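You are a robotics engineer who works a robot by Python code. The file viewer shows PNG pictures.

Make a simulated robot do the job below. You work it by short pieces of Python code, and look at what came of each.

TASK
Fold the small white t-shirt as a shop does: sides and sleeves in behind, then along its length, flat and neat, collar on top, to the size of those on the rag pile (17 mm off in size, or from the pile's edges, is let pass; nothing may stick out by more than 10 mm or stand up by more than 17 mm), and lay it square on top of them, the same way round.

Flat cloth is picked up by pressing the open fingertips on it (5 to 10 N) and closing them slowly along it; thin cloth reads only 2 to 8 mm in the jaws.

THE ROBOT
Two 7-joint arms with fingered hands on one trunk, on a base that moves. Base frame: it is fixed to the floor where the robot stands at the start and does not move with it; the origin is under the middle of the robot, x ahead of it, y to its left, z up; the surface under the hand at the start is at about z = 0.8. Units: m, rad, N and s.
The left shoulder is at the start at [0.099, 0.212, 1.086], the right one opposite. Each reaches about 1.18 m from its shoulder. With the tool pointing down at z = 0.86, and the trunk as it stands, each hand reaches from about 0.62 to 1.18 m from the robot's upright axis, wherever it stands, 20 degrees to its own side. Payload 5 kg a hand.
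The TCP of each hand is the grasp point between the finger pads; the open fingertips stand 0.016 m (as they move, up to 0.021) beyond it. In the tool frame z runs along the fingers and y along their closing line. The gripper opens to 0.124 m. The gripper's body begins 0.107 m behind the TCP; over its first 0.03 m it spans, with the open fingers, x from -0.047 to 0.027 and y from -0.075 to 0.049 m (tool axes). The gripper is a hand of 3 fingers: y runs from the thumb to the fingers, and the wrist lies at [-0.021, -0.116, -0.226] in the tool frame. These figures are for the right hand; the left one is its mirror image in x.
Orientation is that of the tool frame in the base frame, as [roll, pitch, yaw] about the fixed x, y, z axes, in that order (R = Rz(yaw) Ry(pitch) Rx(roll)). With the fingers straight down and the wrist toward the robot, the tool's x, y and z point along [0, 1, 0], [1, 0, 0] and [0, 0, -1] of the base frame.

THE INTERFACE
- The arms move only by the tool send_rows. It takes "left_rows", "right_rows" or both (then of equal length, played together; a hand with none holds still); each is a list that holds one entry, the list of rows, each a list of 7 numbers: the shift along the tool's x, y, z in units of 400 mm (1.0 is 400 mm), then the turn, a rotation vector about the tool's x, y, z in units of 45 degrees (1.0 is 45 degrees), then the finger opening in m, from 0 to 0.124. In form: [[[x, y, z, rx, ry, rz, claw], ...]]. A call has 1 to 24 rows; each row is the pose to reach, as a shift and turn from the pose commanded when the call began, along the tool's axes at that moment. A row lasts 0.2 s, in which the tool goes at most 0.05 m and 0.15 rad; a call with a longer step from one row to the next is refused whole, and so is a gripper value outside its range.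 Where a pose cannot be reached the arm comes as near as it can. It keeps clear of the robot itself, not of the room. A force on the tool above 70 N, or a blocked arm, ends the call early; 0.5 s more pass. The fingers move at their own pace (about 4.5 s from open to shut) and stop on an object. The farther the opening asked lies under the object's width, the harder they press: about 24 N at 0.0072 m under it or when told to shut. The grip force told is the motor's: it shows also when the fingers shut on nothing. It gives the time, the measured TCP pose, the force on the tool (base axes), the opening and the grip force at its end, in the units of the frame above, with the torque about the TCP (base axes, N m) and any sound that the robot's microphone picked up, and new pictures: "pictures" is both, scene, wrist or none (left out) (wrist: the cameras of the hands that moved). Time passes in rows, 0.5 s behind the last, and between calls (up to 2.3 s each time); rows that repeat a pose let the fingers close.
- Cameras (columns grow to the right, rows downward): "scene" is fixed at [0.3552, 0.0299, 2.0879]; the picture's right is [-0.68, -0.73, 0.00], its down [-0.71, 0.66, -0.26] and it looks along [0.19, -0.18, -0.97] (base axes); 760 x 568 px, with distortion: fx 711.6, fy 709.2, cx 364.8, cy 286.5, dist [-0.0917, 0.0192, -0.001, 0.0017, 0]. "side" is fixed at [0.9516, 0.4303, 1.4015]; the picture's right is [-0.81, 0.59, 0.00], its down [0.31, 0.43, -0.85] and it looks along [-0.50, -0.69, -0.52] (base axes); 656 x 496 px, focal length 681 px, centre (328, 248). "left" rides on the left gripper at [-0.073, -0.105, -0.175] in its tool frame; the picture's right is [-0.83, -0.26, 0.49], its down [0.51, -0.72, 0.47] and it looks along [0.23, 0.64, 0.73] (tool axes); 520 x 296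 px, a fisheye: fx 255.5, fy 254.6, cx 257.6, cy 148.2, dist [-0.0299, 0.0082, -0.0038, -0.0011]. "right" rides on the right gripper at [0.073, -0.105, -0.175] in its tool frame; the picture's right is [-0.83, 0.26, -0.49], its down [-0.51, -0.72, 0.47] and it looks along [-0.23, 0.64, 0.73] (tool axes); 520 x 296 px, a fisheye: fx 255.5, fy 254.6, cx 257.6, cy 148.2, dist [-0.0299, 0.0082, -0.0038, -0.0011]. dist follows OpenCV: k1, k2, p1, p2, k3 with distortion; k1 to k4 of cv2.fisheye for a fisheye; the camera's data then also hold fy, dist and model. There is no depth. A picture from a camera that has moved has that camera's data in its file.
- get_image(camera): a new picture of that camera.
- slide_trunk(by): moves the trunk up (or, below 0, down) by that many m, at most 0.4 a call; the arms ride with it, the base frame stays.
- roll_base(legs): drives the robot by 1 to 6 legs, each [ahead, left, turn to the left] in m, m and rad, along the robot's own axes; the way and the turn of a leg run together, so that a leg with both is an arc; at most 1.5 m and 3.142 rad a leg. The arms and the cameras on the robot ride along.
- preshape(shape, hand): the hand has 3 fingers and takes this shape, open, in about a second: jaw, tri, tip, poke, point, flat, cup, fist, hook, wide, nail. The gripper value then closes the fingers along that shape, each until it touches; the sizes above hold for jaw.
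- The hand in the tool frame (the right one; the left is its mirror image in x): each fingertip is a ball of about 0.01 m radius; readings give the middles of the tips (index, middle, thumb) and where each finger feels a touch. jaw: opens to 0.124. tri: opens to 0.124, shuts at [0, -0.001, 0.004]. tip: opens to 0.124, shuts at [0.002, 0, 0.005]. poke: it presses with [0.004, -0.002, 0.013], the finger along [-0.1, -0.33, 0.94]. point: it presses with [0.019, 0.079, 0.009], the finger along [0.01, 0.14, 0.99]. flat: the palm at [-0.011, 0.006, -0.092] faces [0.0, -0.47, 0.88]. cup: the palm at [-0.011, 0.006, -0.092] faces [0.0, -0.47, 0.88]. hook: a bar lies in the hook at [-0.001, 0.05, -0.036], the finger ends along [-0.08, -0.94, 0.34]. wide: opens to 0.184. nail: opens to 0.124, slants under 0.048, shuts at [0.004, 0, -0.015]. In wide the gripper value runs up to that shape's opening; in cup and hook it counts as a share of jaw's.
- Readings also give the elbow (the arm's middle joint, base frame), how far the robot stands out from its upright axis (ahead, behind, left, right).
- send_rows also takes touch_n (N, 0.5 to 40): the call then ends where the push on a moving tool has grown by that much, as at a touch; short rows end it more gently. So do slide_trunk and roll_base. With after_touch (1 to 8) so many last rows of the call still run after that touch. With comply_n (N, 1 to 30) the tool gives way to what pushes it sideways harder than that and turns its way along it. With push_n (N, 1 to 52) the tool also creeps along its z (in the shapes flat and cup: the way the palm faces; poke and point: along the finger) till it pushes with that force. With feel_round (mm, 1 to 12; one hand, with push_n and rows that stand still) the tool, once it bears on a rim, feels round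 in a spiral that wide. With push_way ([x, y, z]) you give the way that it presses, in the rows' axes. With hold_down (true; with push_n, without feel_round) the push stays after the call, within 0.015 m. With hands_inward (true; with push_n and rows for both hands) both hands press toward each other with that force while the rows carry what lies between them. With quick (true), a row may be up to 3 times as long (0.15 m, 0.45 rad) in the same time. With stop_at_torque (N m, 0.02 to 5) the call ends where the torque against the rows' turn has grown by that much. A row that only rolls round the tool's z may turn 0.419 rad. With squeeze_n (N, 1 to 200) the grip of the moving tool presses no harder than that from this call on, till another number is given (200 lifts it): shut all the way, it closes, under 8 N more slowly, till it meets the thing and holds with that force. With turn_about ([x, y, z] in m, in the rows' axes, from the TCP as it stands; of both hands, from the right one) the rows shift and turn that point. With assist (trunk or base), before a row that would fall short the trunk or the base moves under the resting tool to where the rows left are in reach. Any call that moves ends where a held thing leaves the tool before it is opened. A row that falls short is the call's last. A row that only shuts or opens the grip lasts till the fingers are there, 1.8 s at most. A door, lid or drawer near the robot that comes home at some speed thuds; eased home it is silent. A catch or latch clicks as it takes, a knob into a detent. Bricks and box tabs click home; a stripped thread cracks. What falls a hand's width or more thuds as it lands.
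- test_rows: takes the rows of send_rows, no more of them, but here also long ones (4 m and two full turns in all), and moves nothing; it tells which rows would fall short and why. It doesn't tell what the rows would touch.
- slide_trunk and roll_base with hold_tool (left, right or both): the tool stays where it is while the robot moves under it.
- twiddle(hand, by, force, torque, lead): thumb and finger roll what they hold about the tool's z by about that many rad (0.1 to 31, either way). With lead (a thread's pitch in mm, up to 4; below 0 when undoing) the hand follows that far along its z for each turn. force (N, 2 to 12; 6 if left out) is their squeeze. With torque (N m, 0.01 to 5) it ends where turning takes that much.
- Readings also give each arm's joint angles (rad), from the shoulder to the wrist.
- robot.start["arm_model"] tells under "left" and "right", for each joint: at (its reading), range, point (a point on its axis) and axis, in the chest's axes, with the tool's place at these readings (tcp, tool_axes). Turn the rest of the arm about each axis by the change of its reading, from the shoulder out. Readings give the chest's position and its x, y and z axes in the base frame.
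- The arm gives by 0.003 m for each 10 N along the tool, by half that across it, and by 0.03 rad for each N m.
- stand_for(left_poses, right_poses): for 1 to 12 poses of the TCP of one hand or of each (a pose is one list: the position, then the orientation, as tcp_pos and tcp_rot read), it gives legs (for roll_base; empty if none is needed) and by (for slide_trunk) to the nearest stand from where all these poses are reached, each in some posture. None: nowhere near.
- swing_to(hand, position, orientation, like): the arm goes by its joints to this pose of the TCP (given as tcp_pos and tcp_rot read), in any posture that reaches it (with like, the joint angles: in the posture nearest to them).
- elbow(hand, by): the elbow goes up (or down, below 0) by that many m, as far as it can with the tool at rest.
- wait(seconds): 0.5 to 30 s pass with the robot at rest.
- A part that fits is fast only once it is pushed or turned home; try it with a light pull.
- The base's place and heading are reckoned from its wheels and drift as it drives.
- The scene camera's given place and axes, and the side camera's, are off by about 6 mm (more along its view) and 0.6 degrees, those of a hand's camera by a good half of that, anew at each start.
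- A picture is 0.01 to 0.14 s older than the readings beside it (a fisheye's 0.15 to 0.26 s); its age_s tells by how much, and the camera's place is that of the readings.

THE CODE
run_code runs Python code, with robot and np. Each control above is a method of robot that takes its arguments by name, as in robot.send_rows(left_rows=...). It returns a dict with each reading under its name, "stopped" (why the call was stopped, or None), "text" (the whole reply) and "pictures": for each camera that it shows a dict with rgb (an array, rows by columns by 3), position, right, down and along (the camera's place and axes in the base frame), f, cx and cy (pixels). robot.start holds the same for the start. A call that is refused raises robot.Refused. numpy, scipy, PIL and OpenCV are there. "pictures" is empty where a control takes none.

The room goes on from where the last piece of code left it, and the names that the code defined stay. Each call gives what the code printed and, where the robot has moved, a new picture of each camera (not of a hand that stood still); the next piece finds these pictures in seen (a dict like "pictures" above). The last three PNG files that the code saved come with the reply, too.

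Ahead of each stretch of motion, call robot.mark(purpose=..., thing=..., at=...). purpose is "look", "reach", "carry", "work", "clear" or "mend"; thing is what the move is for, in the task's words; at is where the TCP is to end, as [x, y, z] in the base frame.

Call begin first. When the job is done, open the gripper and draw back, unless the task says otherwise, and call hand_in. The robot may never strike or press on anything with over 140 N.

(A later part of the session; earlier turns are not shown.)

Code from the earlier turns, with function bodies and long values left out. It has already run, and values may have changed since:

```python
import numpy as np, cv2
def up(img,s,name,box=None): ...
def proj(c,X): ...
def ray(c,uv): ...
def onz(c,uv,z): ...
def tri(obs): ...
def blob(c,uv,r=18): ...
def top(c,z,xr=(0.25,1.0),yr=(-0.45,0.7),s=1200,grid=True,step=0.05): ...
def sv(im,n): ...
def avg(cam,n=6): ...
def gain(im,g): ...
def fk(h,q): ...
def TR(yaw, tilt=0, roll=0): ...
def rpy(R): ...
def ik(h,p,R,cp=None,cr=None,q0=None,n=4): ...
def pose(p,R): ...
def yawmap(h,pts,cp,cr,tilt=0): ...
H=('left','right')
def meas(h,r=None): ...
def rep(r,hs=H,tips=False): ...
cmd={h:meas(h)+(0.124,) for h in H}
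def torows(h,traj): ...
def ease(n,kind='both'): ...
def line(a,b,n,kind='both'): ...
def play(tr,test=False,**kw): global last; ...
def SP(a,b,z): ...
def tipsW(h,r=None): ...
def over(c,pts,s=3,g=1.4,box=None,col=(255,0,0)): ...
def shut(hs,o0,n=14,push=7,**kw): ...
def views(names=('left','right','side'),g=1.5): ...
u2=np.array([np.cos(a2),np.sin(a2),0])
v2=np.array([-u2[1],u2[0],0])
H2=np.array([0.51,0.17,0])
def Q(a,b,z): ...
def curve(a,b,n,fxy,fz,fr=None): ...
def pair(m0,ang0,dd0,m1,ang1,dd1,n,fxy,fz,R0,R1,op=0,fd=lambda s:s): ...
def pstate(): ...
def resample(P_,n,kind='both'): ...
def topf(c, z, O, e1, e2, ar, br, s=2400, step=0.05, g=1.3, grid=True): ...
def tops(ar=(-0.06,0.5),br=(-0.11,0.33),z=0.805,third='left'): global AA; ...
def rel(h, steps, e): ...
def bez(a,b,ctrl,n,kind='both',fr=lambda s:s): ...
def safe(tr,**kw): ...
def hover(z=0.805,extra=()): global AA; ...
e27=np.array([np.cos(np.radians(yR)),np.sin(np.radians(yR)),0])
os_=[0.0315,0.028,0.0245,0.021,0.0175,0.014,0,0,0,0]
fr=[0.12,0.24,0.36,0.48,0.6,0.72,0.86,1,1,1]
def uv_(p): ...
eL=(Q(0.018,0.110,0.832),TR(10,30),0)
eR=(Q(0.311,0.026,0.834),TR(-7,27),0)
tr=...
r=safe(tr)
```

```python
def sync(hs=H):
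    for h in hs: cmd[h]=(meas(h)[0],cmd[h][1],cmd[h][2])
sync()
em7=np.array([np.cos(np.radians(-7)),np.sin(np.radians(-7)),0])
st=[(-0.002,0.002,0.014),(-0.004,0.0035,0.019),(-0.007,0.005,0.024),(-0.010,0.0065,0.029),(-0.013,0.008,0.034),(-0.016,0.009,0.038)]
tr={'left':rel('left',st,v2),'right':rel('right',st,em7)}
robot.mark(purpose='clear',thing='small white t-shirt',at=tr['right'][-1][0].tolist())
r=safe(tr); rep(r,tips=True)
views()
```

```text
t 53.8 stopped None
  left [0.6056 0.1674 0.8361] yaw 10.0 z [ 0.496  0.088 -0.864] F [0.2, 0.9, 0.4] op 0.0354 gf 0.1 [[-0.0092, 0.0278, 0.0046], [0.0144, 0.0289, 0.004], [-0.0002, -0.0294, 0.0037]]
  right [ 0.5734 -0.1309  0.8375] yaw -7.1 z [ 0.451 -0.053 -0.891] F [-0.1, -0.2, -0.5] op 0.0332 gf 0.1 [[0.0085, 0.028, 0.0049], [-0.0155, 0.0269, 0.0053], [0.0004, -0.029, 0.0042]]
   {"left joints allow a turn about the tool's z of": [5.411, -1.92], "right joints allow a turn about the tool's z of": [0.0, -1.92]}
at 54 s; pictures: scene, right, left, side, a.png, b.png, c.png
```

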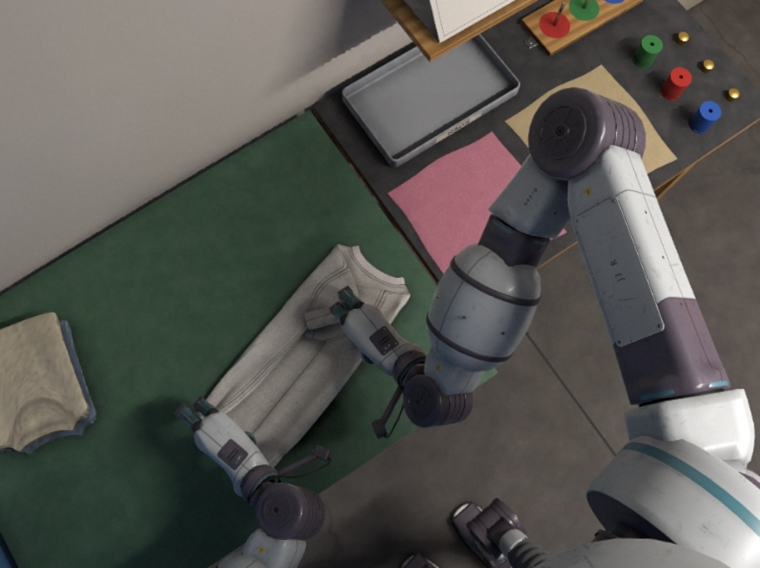

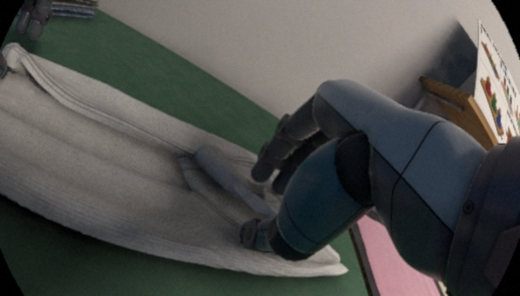

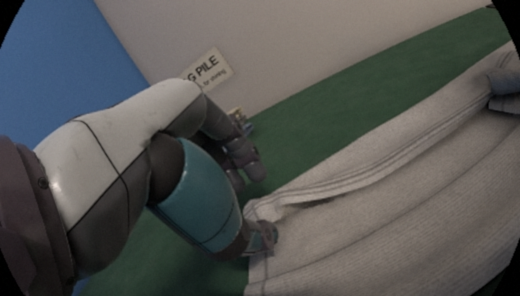

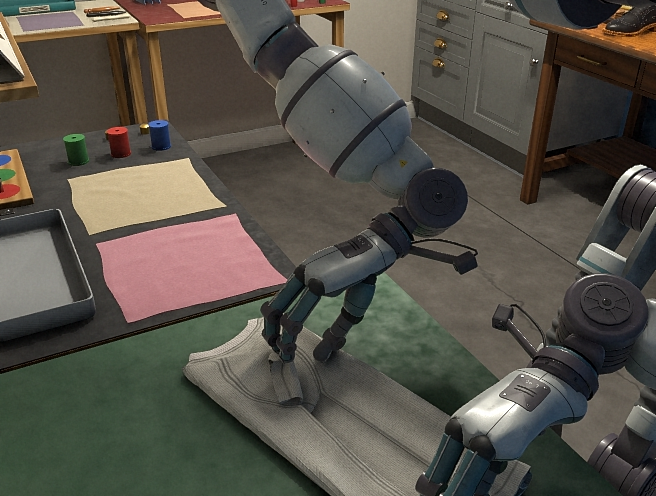

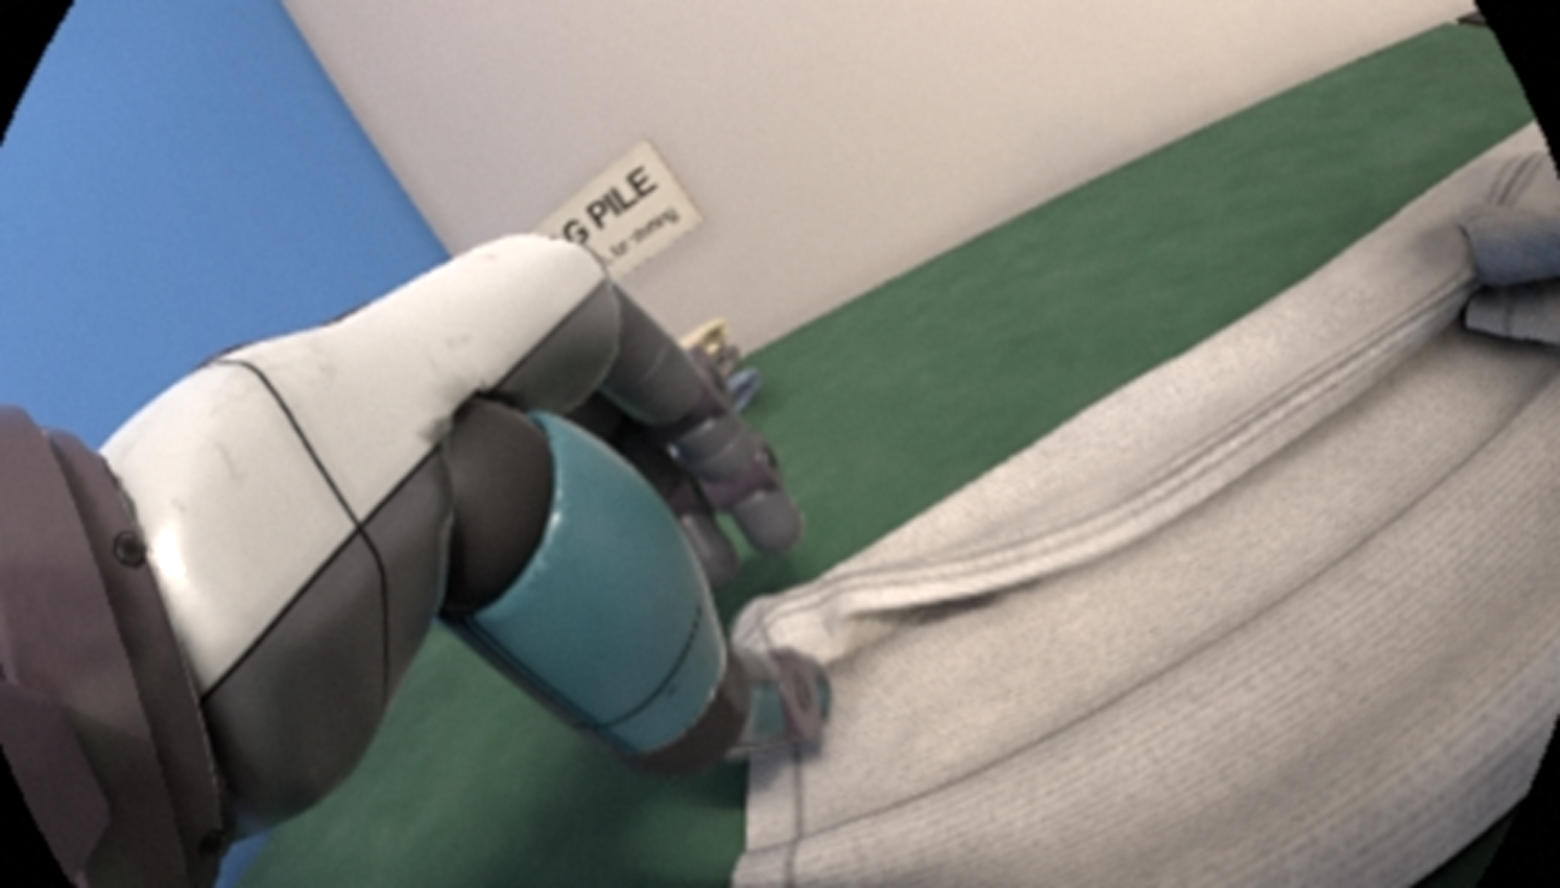

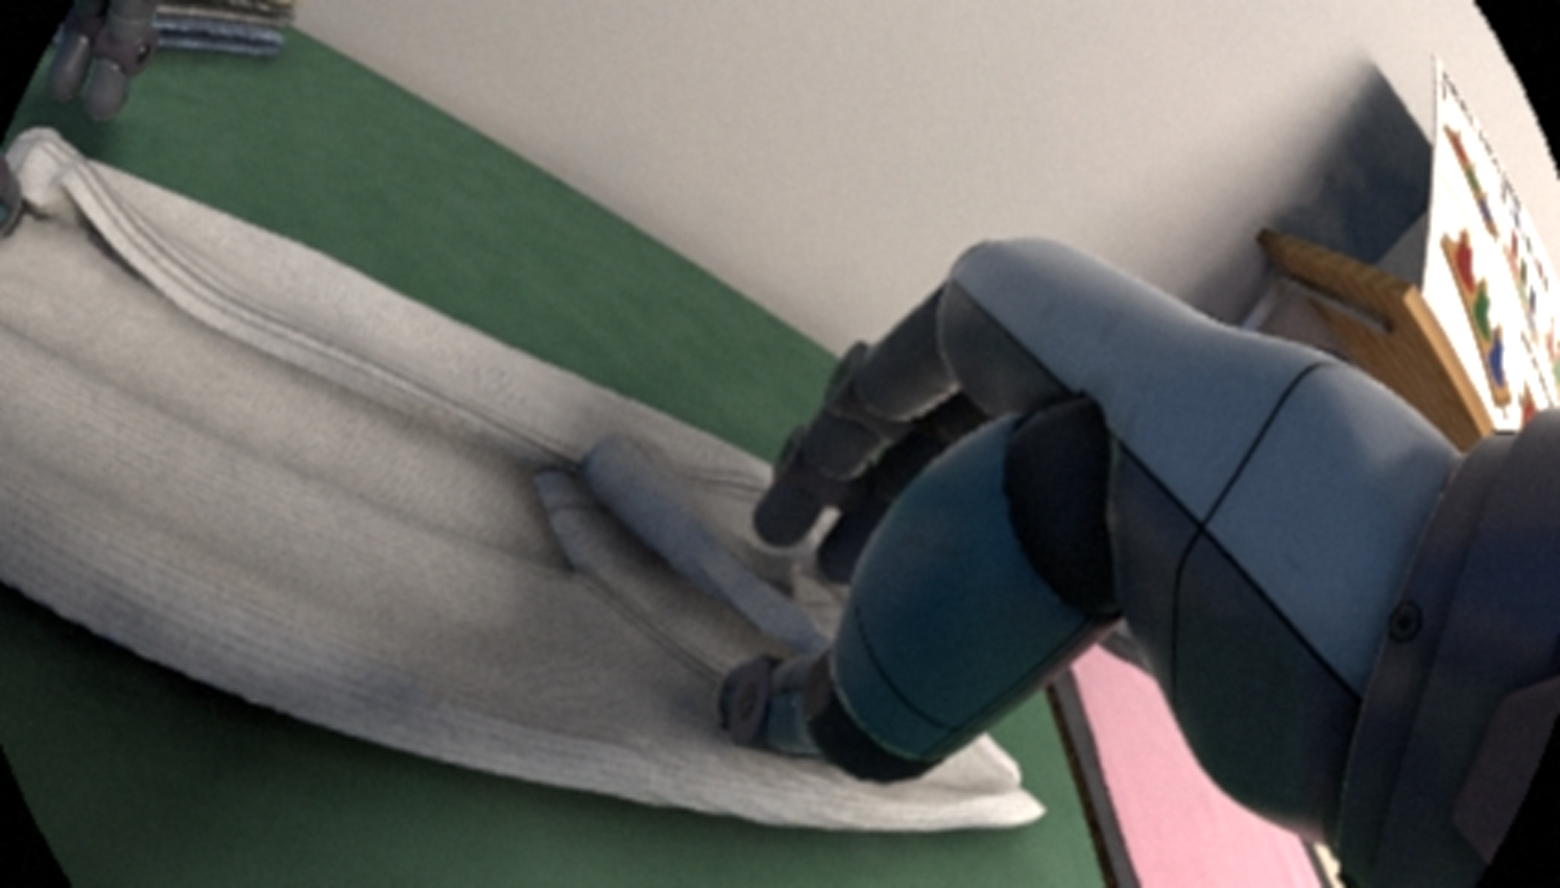

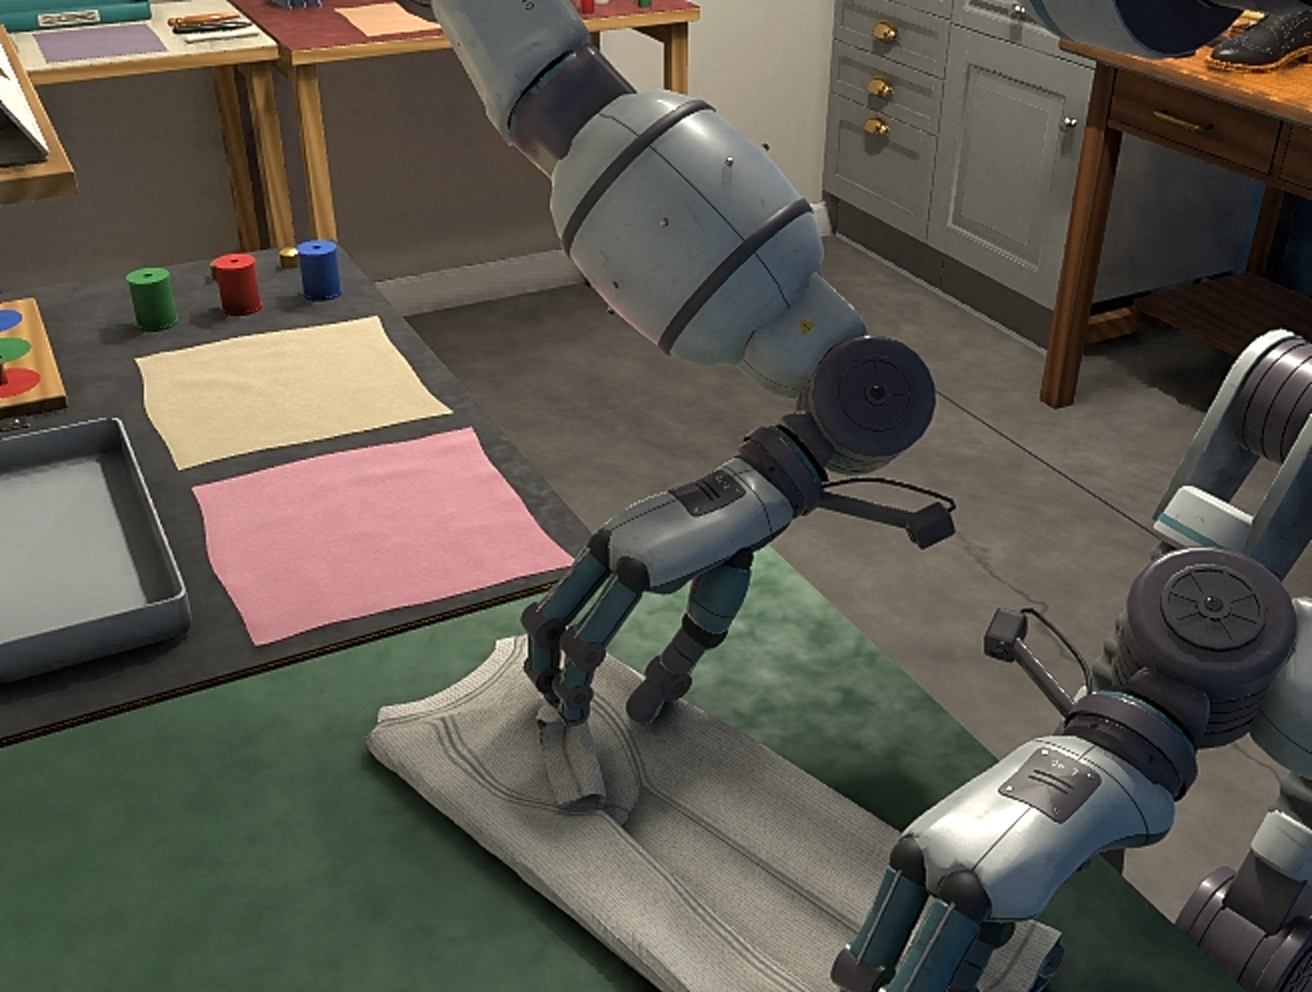

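```python
AA={c:avg(c,6) for c in ['scene','right','left','side']}
up(gain(AA['side']['rgb'],1.5),8,'a.png',(220,310,370,430))
up(gain(AA['left']['rgb'],1.5),8,'b.png',(200,140,380,270))
sv(topf(AA['scene'],0.815,H2,u2,v2,(-0.06,0.5),(-0.08,0.2),step=0.025),'c.png')
for h in H: print(h,[uv_(t) for t in tipsW(h)])
```

```text
left [array([0.0283, 0.12  , 0.8461]), array([0.0047, 0.1207, 0.8472]), array([0.0194, 0.0702, 0.8181])]
right [array([0.3072, 0.0386, 0.8459]), array([0.3299, 0.0309, 0.845 ]), array([ 0.2999, -0.0126,  0.8206])]
at 54 s; pictures: a.png, b.png, c.png
```

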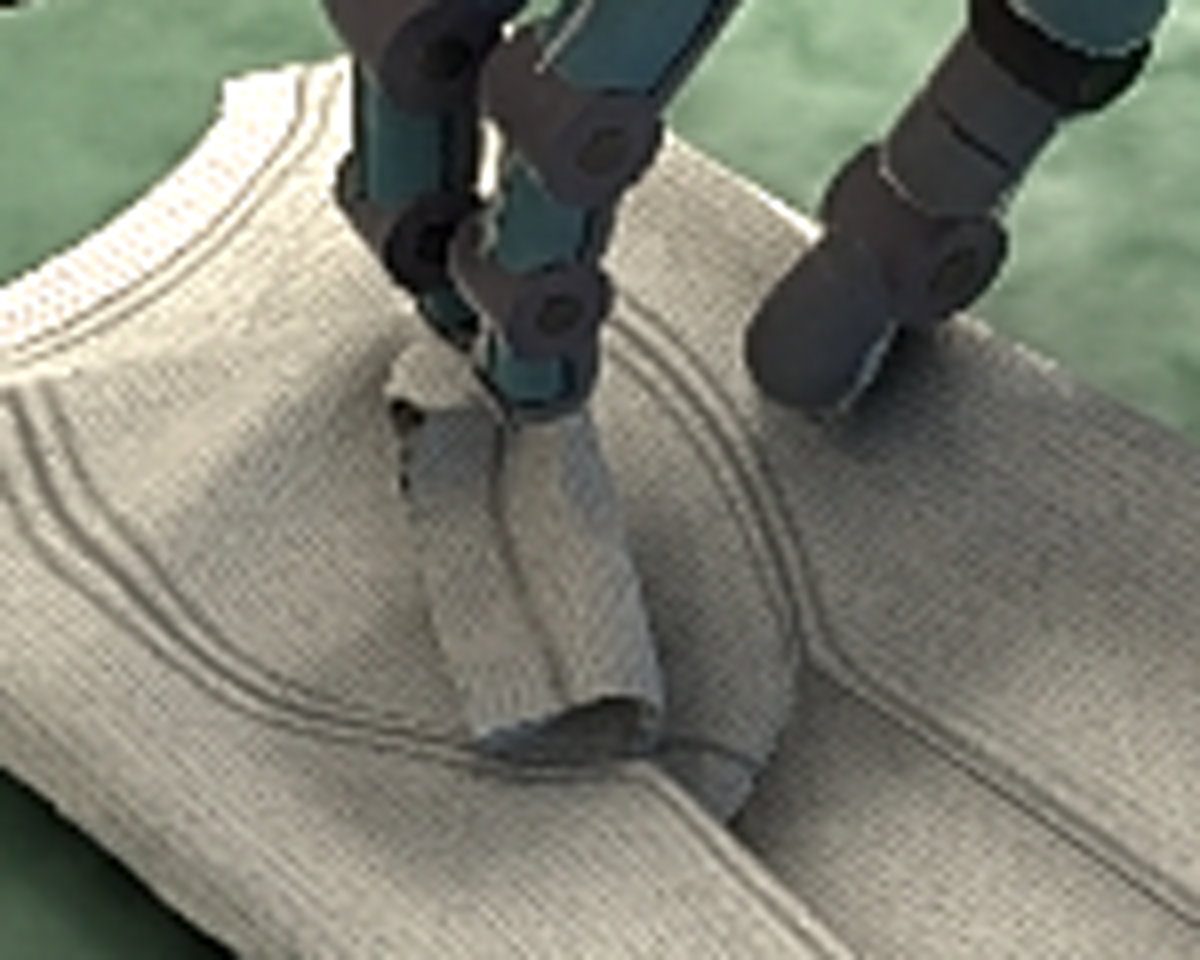

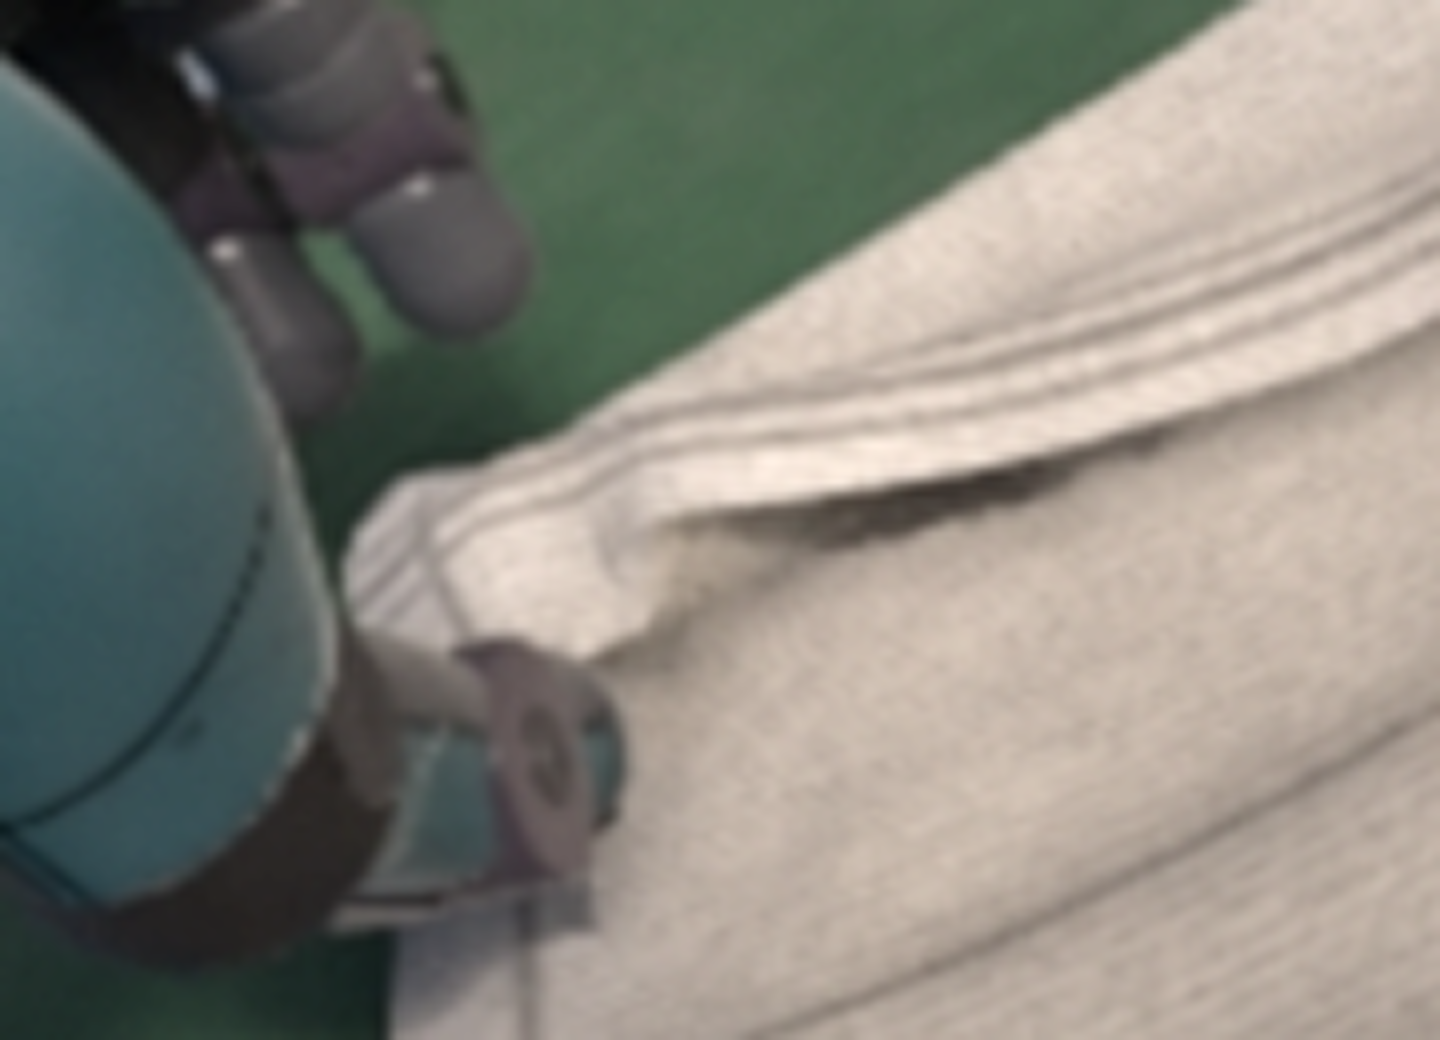

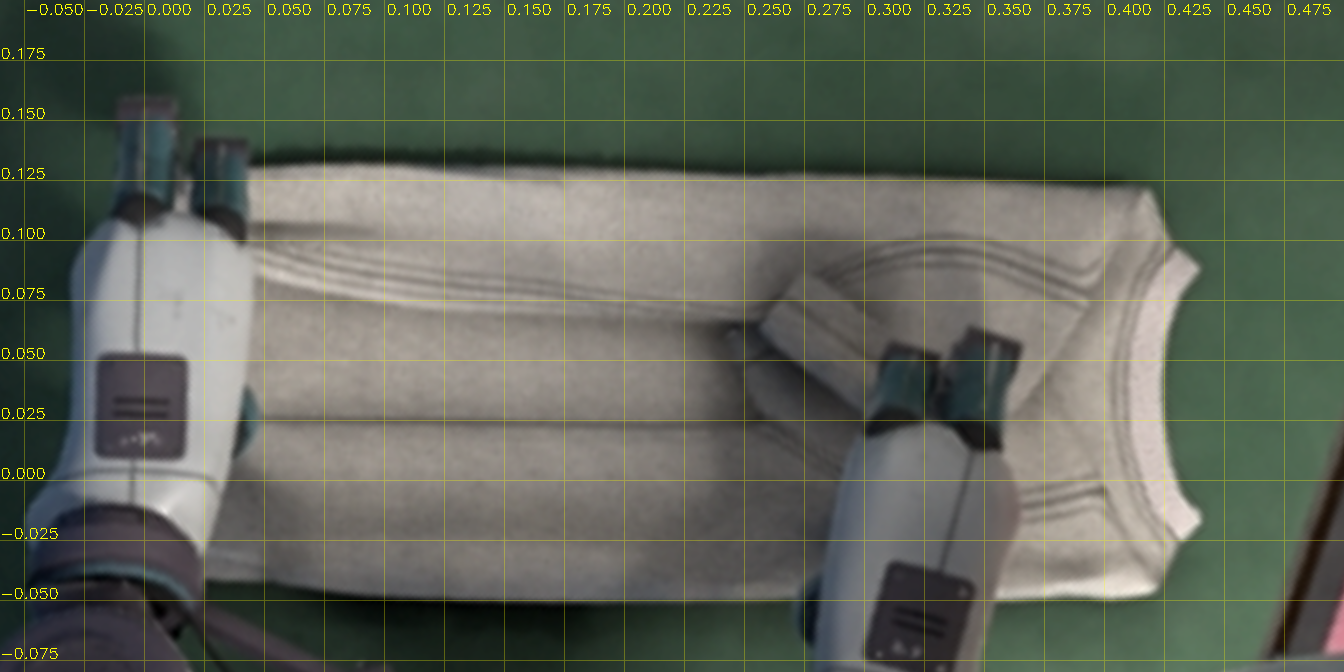

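```python
sync()
def fing(h,p,R,o):
    t=np.array([0.0035 if h=='left' else -0.0035,o/2+0.010,0.005]); return (np.array(p)-R@t,R,o)
def fmid(h): return tipsW(h)[:2].mean(0)
def fpath(h,pts,R0,R1,o0,o1,n,kind='both',fr=lambda s:s):
    a=(pts[0],R0,o0); b=(pts[-1],R1,o1)
    return [fing(h,p,R,o) for p,R,o in bez(a,b,pts[1:-1],n,kind,fr)]
RL,RR=TR(10,-8),TR(-20,-8)
sL=Q(0.020,0.117,0.8215); sR=Q(0.303,0.064,0.824)
tr={'left':fpath('left',[fmid('left'),Q(0.018,0.123,0.852),Q(0.02,0.120,0.845),sL],cmd['left'][1],RL,0.038,0.038,9,fr=lambda s:1.25*s),
    'right':fpath('right',[fmid('right'),Q(0.312,0.05,0.855),Q(0.303,0.066,0.85),sR],cmd['right'][1],RR,0.038,0.038,9,fr=lambda s:1.25*s)}
eL_=Q(0.020,0.055,0.8205); eR_=Q(0.272,0.012,0.823)
print(play({'left':tr['left']+[fing('left',eL_,RL,0.038)],'right':tr['right']+[fing('right',eR_,RR,0.038)]},test=True))
robot.mark(purpose='work',thing='small white t-shirt',at=tr['right'][-1][0].tolist())
r=safe(tr); rep(r)
for h in H: print(h,[uv_(t) for t in tipsW(h)])
def close_views(g=1.5):
    global AA
    AA={c:avg(c,5) for c in ['scene','right','left','side']}
    up(gain(AA['left']['rgb'],g),5,'a.png',(150,100,450,296))
    up(gain(AA['right']['rgb'],g),5,'b.png',(80,100,380,296))
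    up(gain(AA['side']['rgb'],1.3),4,'c.png',(170,290,560,496))
close_views()
```

```text
every row is in reach
left fingertips at the last pose, as now bent (base frame): [[0.569, 0.148, 0.82], [0.565, 0.171, 0.82], [0.51, 0.147, 0.829]]
right fingertips at the last pose, as now bent (base frame): [[0.573, -0.084, 0.823], [0.565, -0.106, 0.823], [0.515, -0.072, 0.832]]
t 56.4 stopped None
  left [0.6014 0.1626 0.8303] yaw 9.9 z [-0.137 -0.024 -0.99 ] F [0.2, -0.1, 0.0] op 0.0375 gf 0.0 
  right [ 0.6001 -0.1037  0.8333] yaw -20.0 z [-0.128  0.049 -0.991] F [-0.1, -0.2, 0.6] op 0.0375 gf 0.1 
   {"left joints allow a turn about the tool's z of": [4.189, -1.571], "right joints allow a turn about the tool's z of": [0.349, -1.222]}
left [array([0.0325, 0.1169, 0.8213]), array([0.0088, 0.1168, 0.8223]), array([0.0234, 0.0586, 0.8311])]
right [array([0.291 , 0.0703, 0.8238]), array([0.3128, 0.0571, 0.8246]), array([0.2697, 0.015 , 0.8333])]
at 56 s; pictures: scene, right, left, side, a.png, b.png, c.png
```

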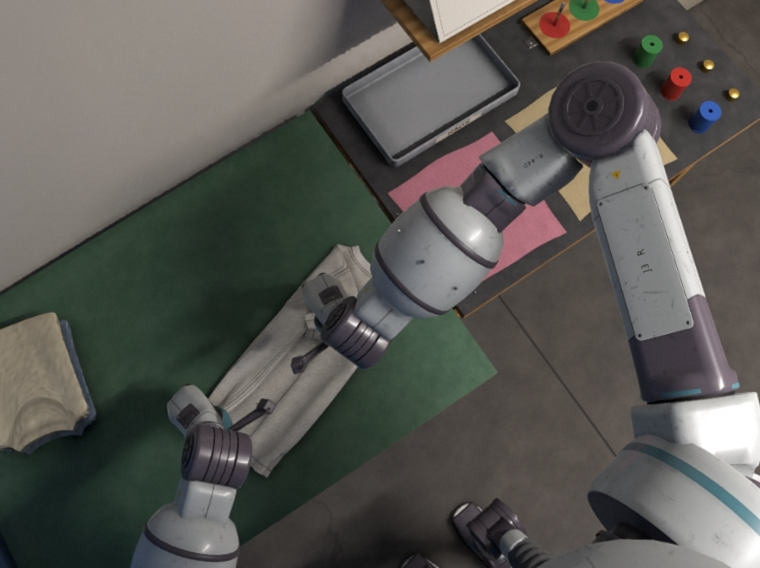

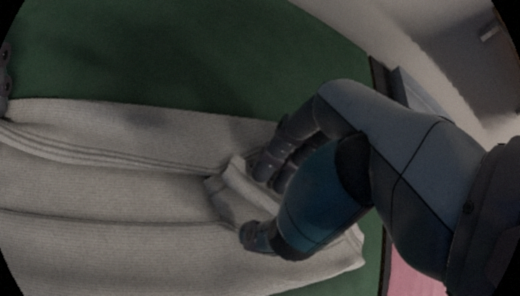

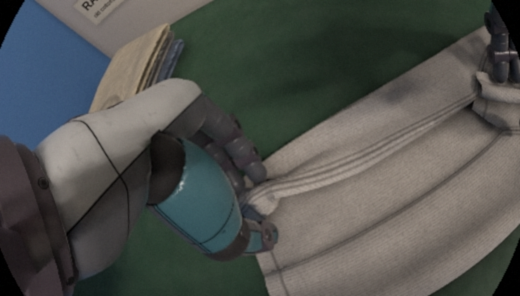

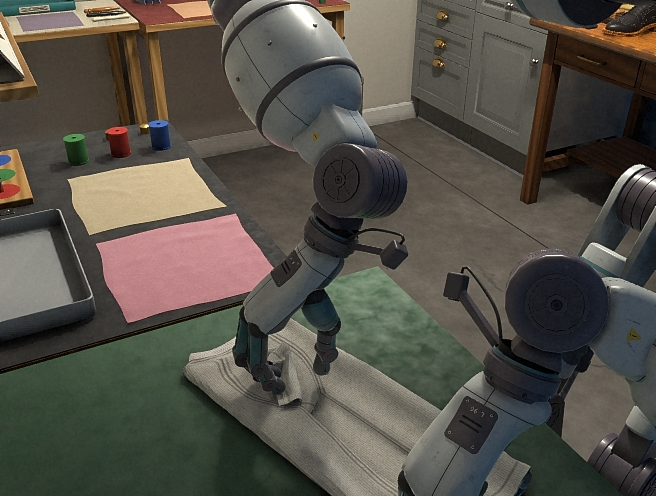

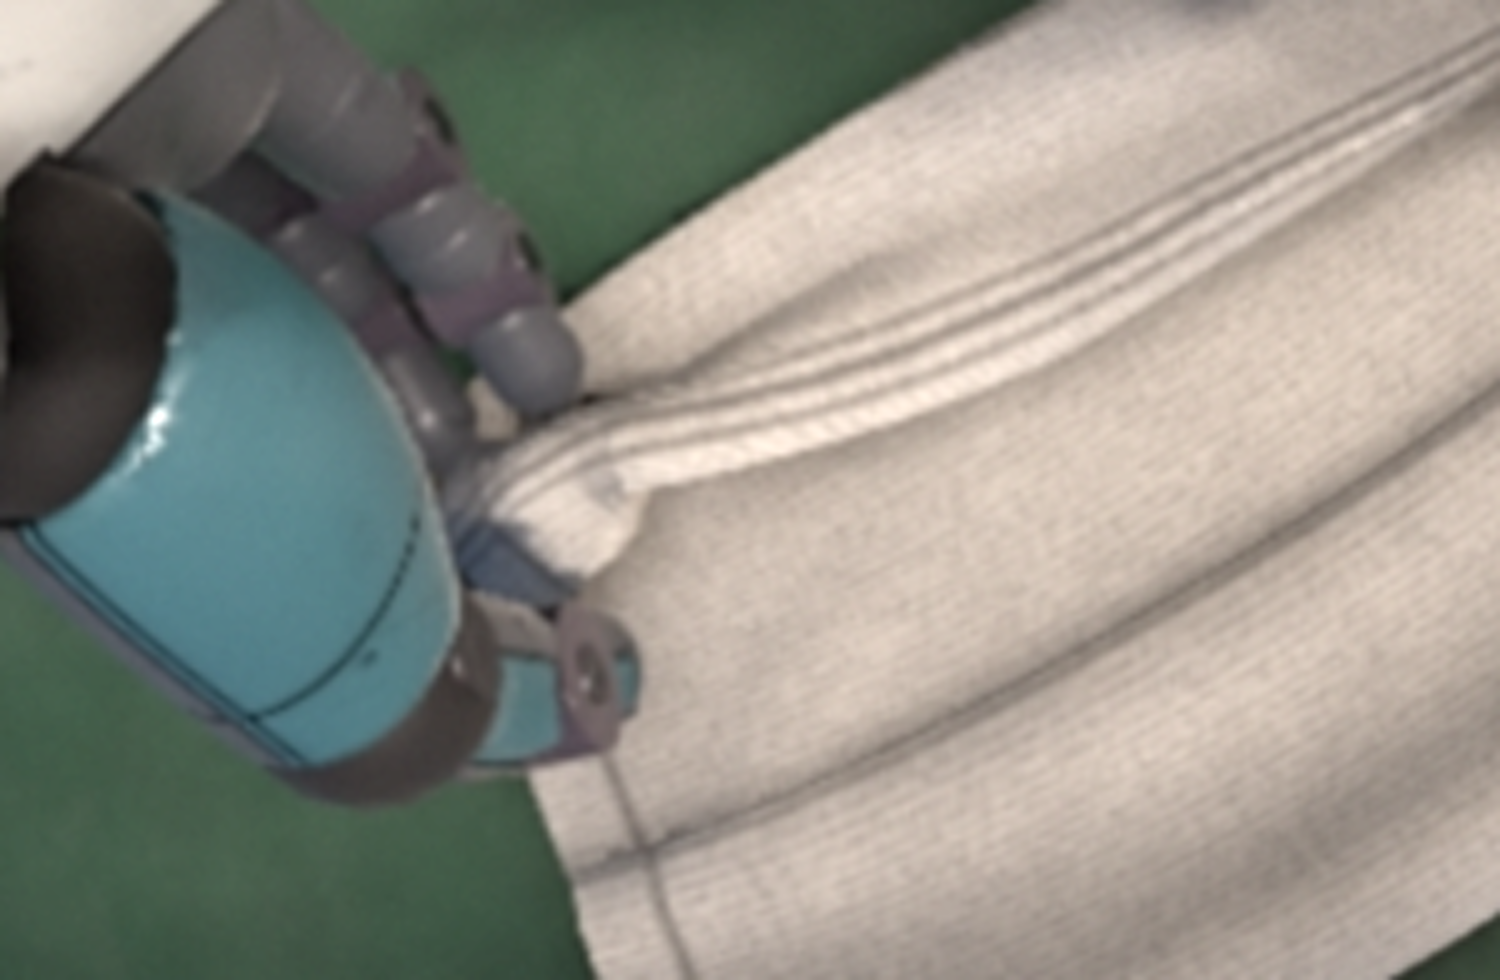

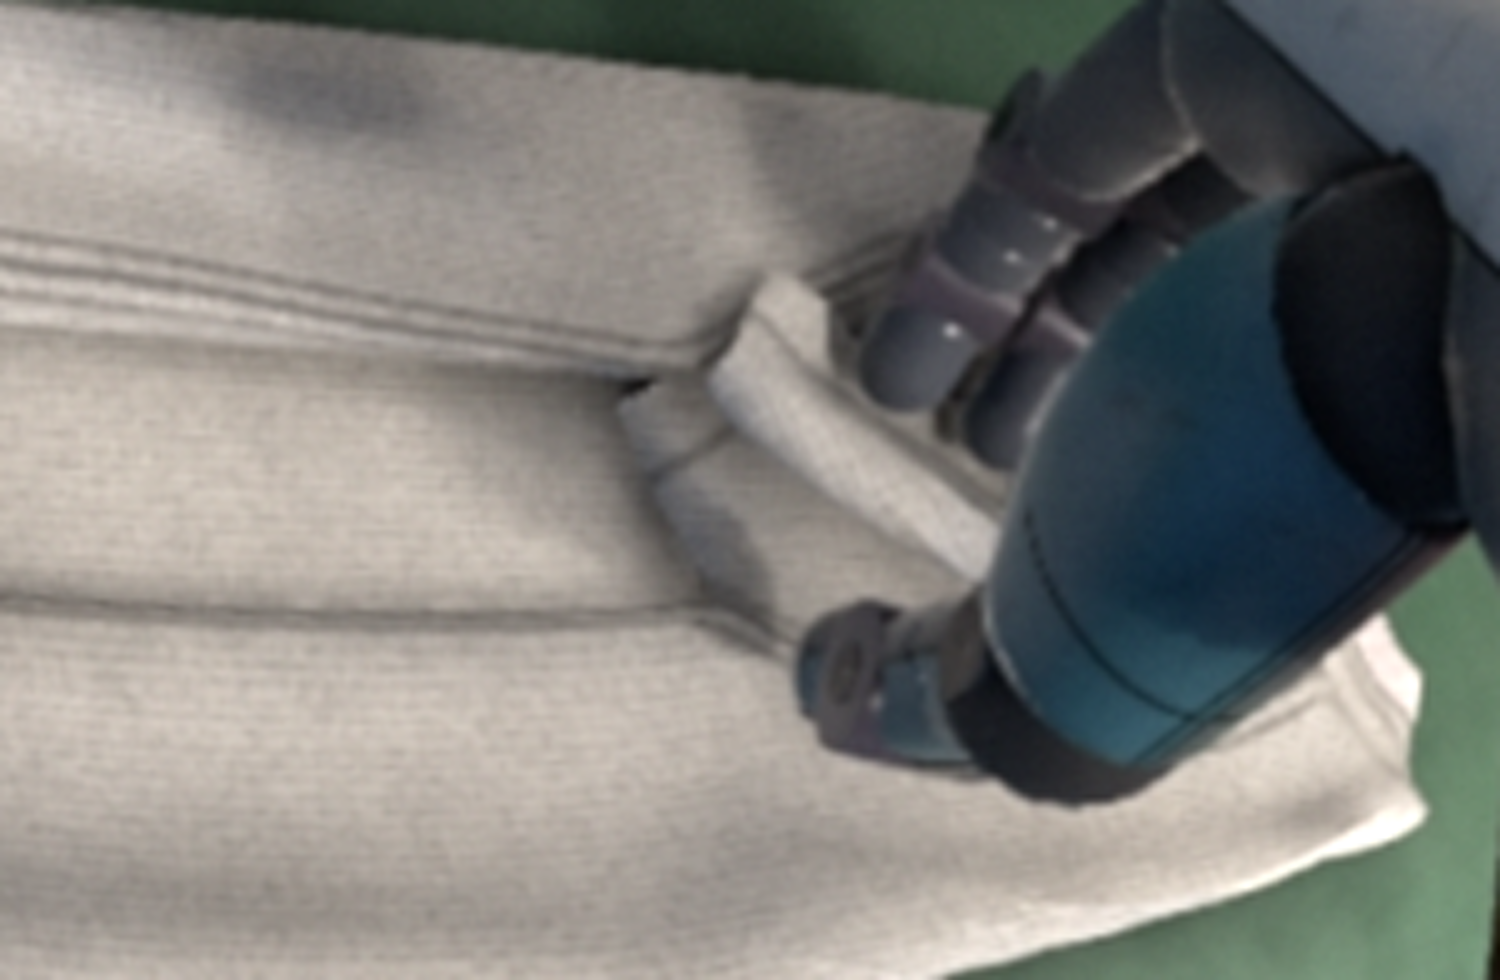

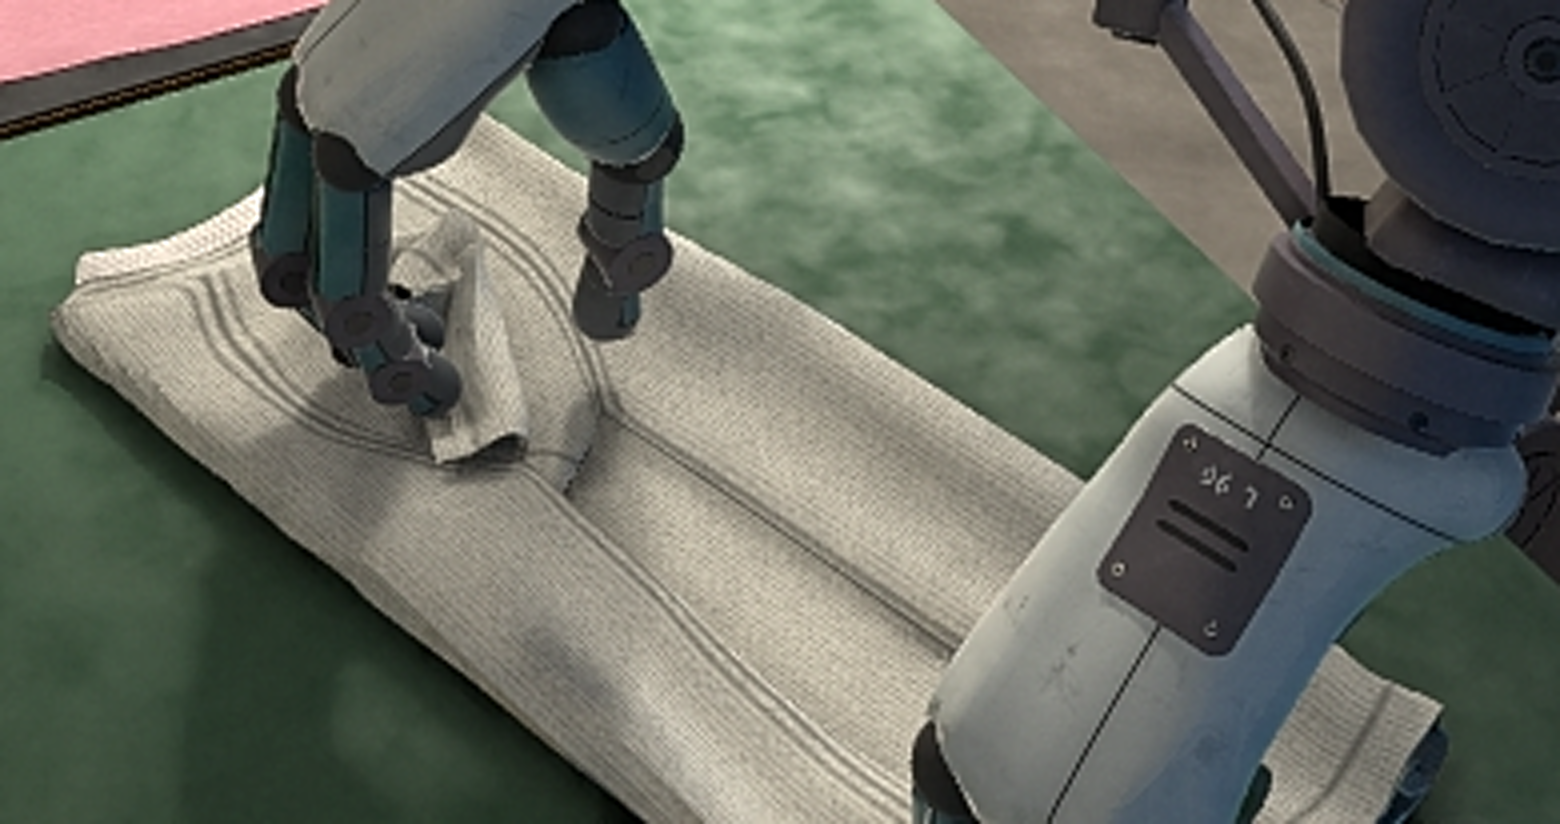

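```python
eL_=Q(0.020,0.058,0.8205); eR_=Q(0.272,0.012,0.8235)
tr={'left':fpath('left',[sL,eL_],RL,RL,0.038,0.038,9),'right':fpath('right',[sR,eR_],RR,RR,0.038,0.038,9)}
robot.mark(purpose='work',thing='small white t-shirt',at=tr['right'][-1][0].tolist())
r=safe(tr); rep(r)
close_views()
```

```text
t 58.6 stopped None
  left [0.5435 0.1528 0.8293] yaw 9.9 z [-0.135 -0.022 -0.991] F [0.4, 0.2, -0.3] op 0.0375 gf 0.1 
  right [ 0.5437 -0.0828  0.8326] yaw -19.9 z [-0.127  0.048 -0.991] F [0.0, -0.1, -0.2] op 0.0375 gf 0.1 
   {"left joints allow a turn about the tool's z of": [4.363, -0.524], "right joints allow a turn about the tool's z of": [0.175, -1.396]}
at 59 s; pictures: scene, right, left, side, a.png, b.png, c.png
```

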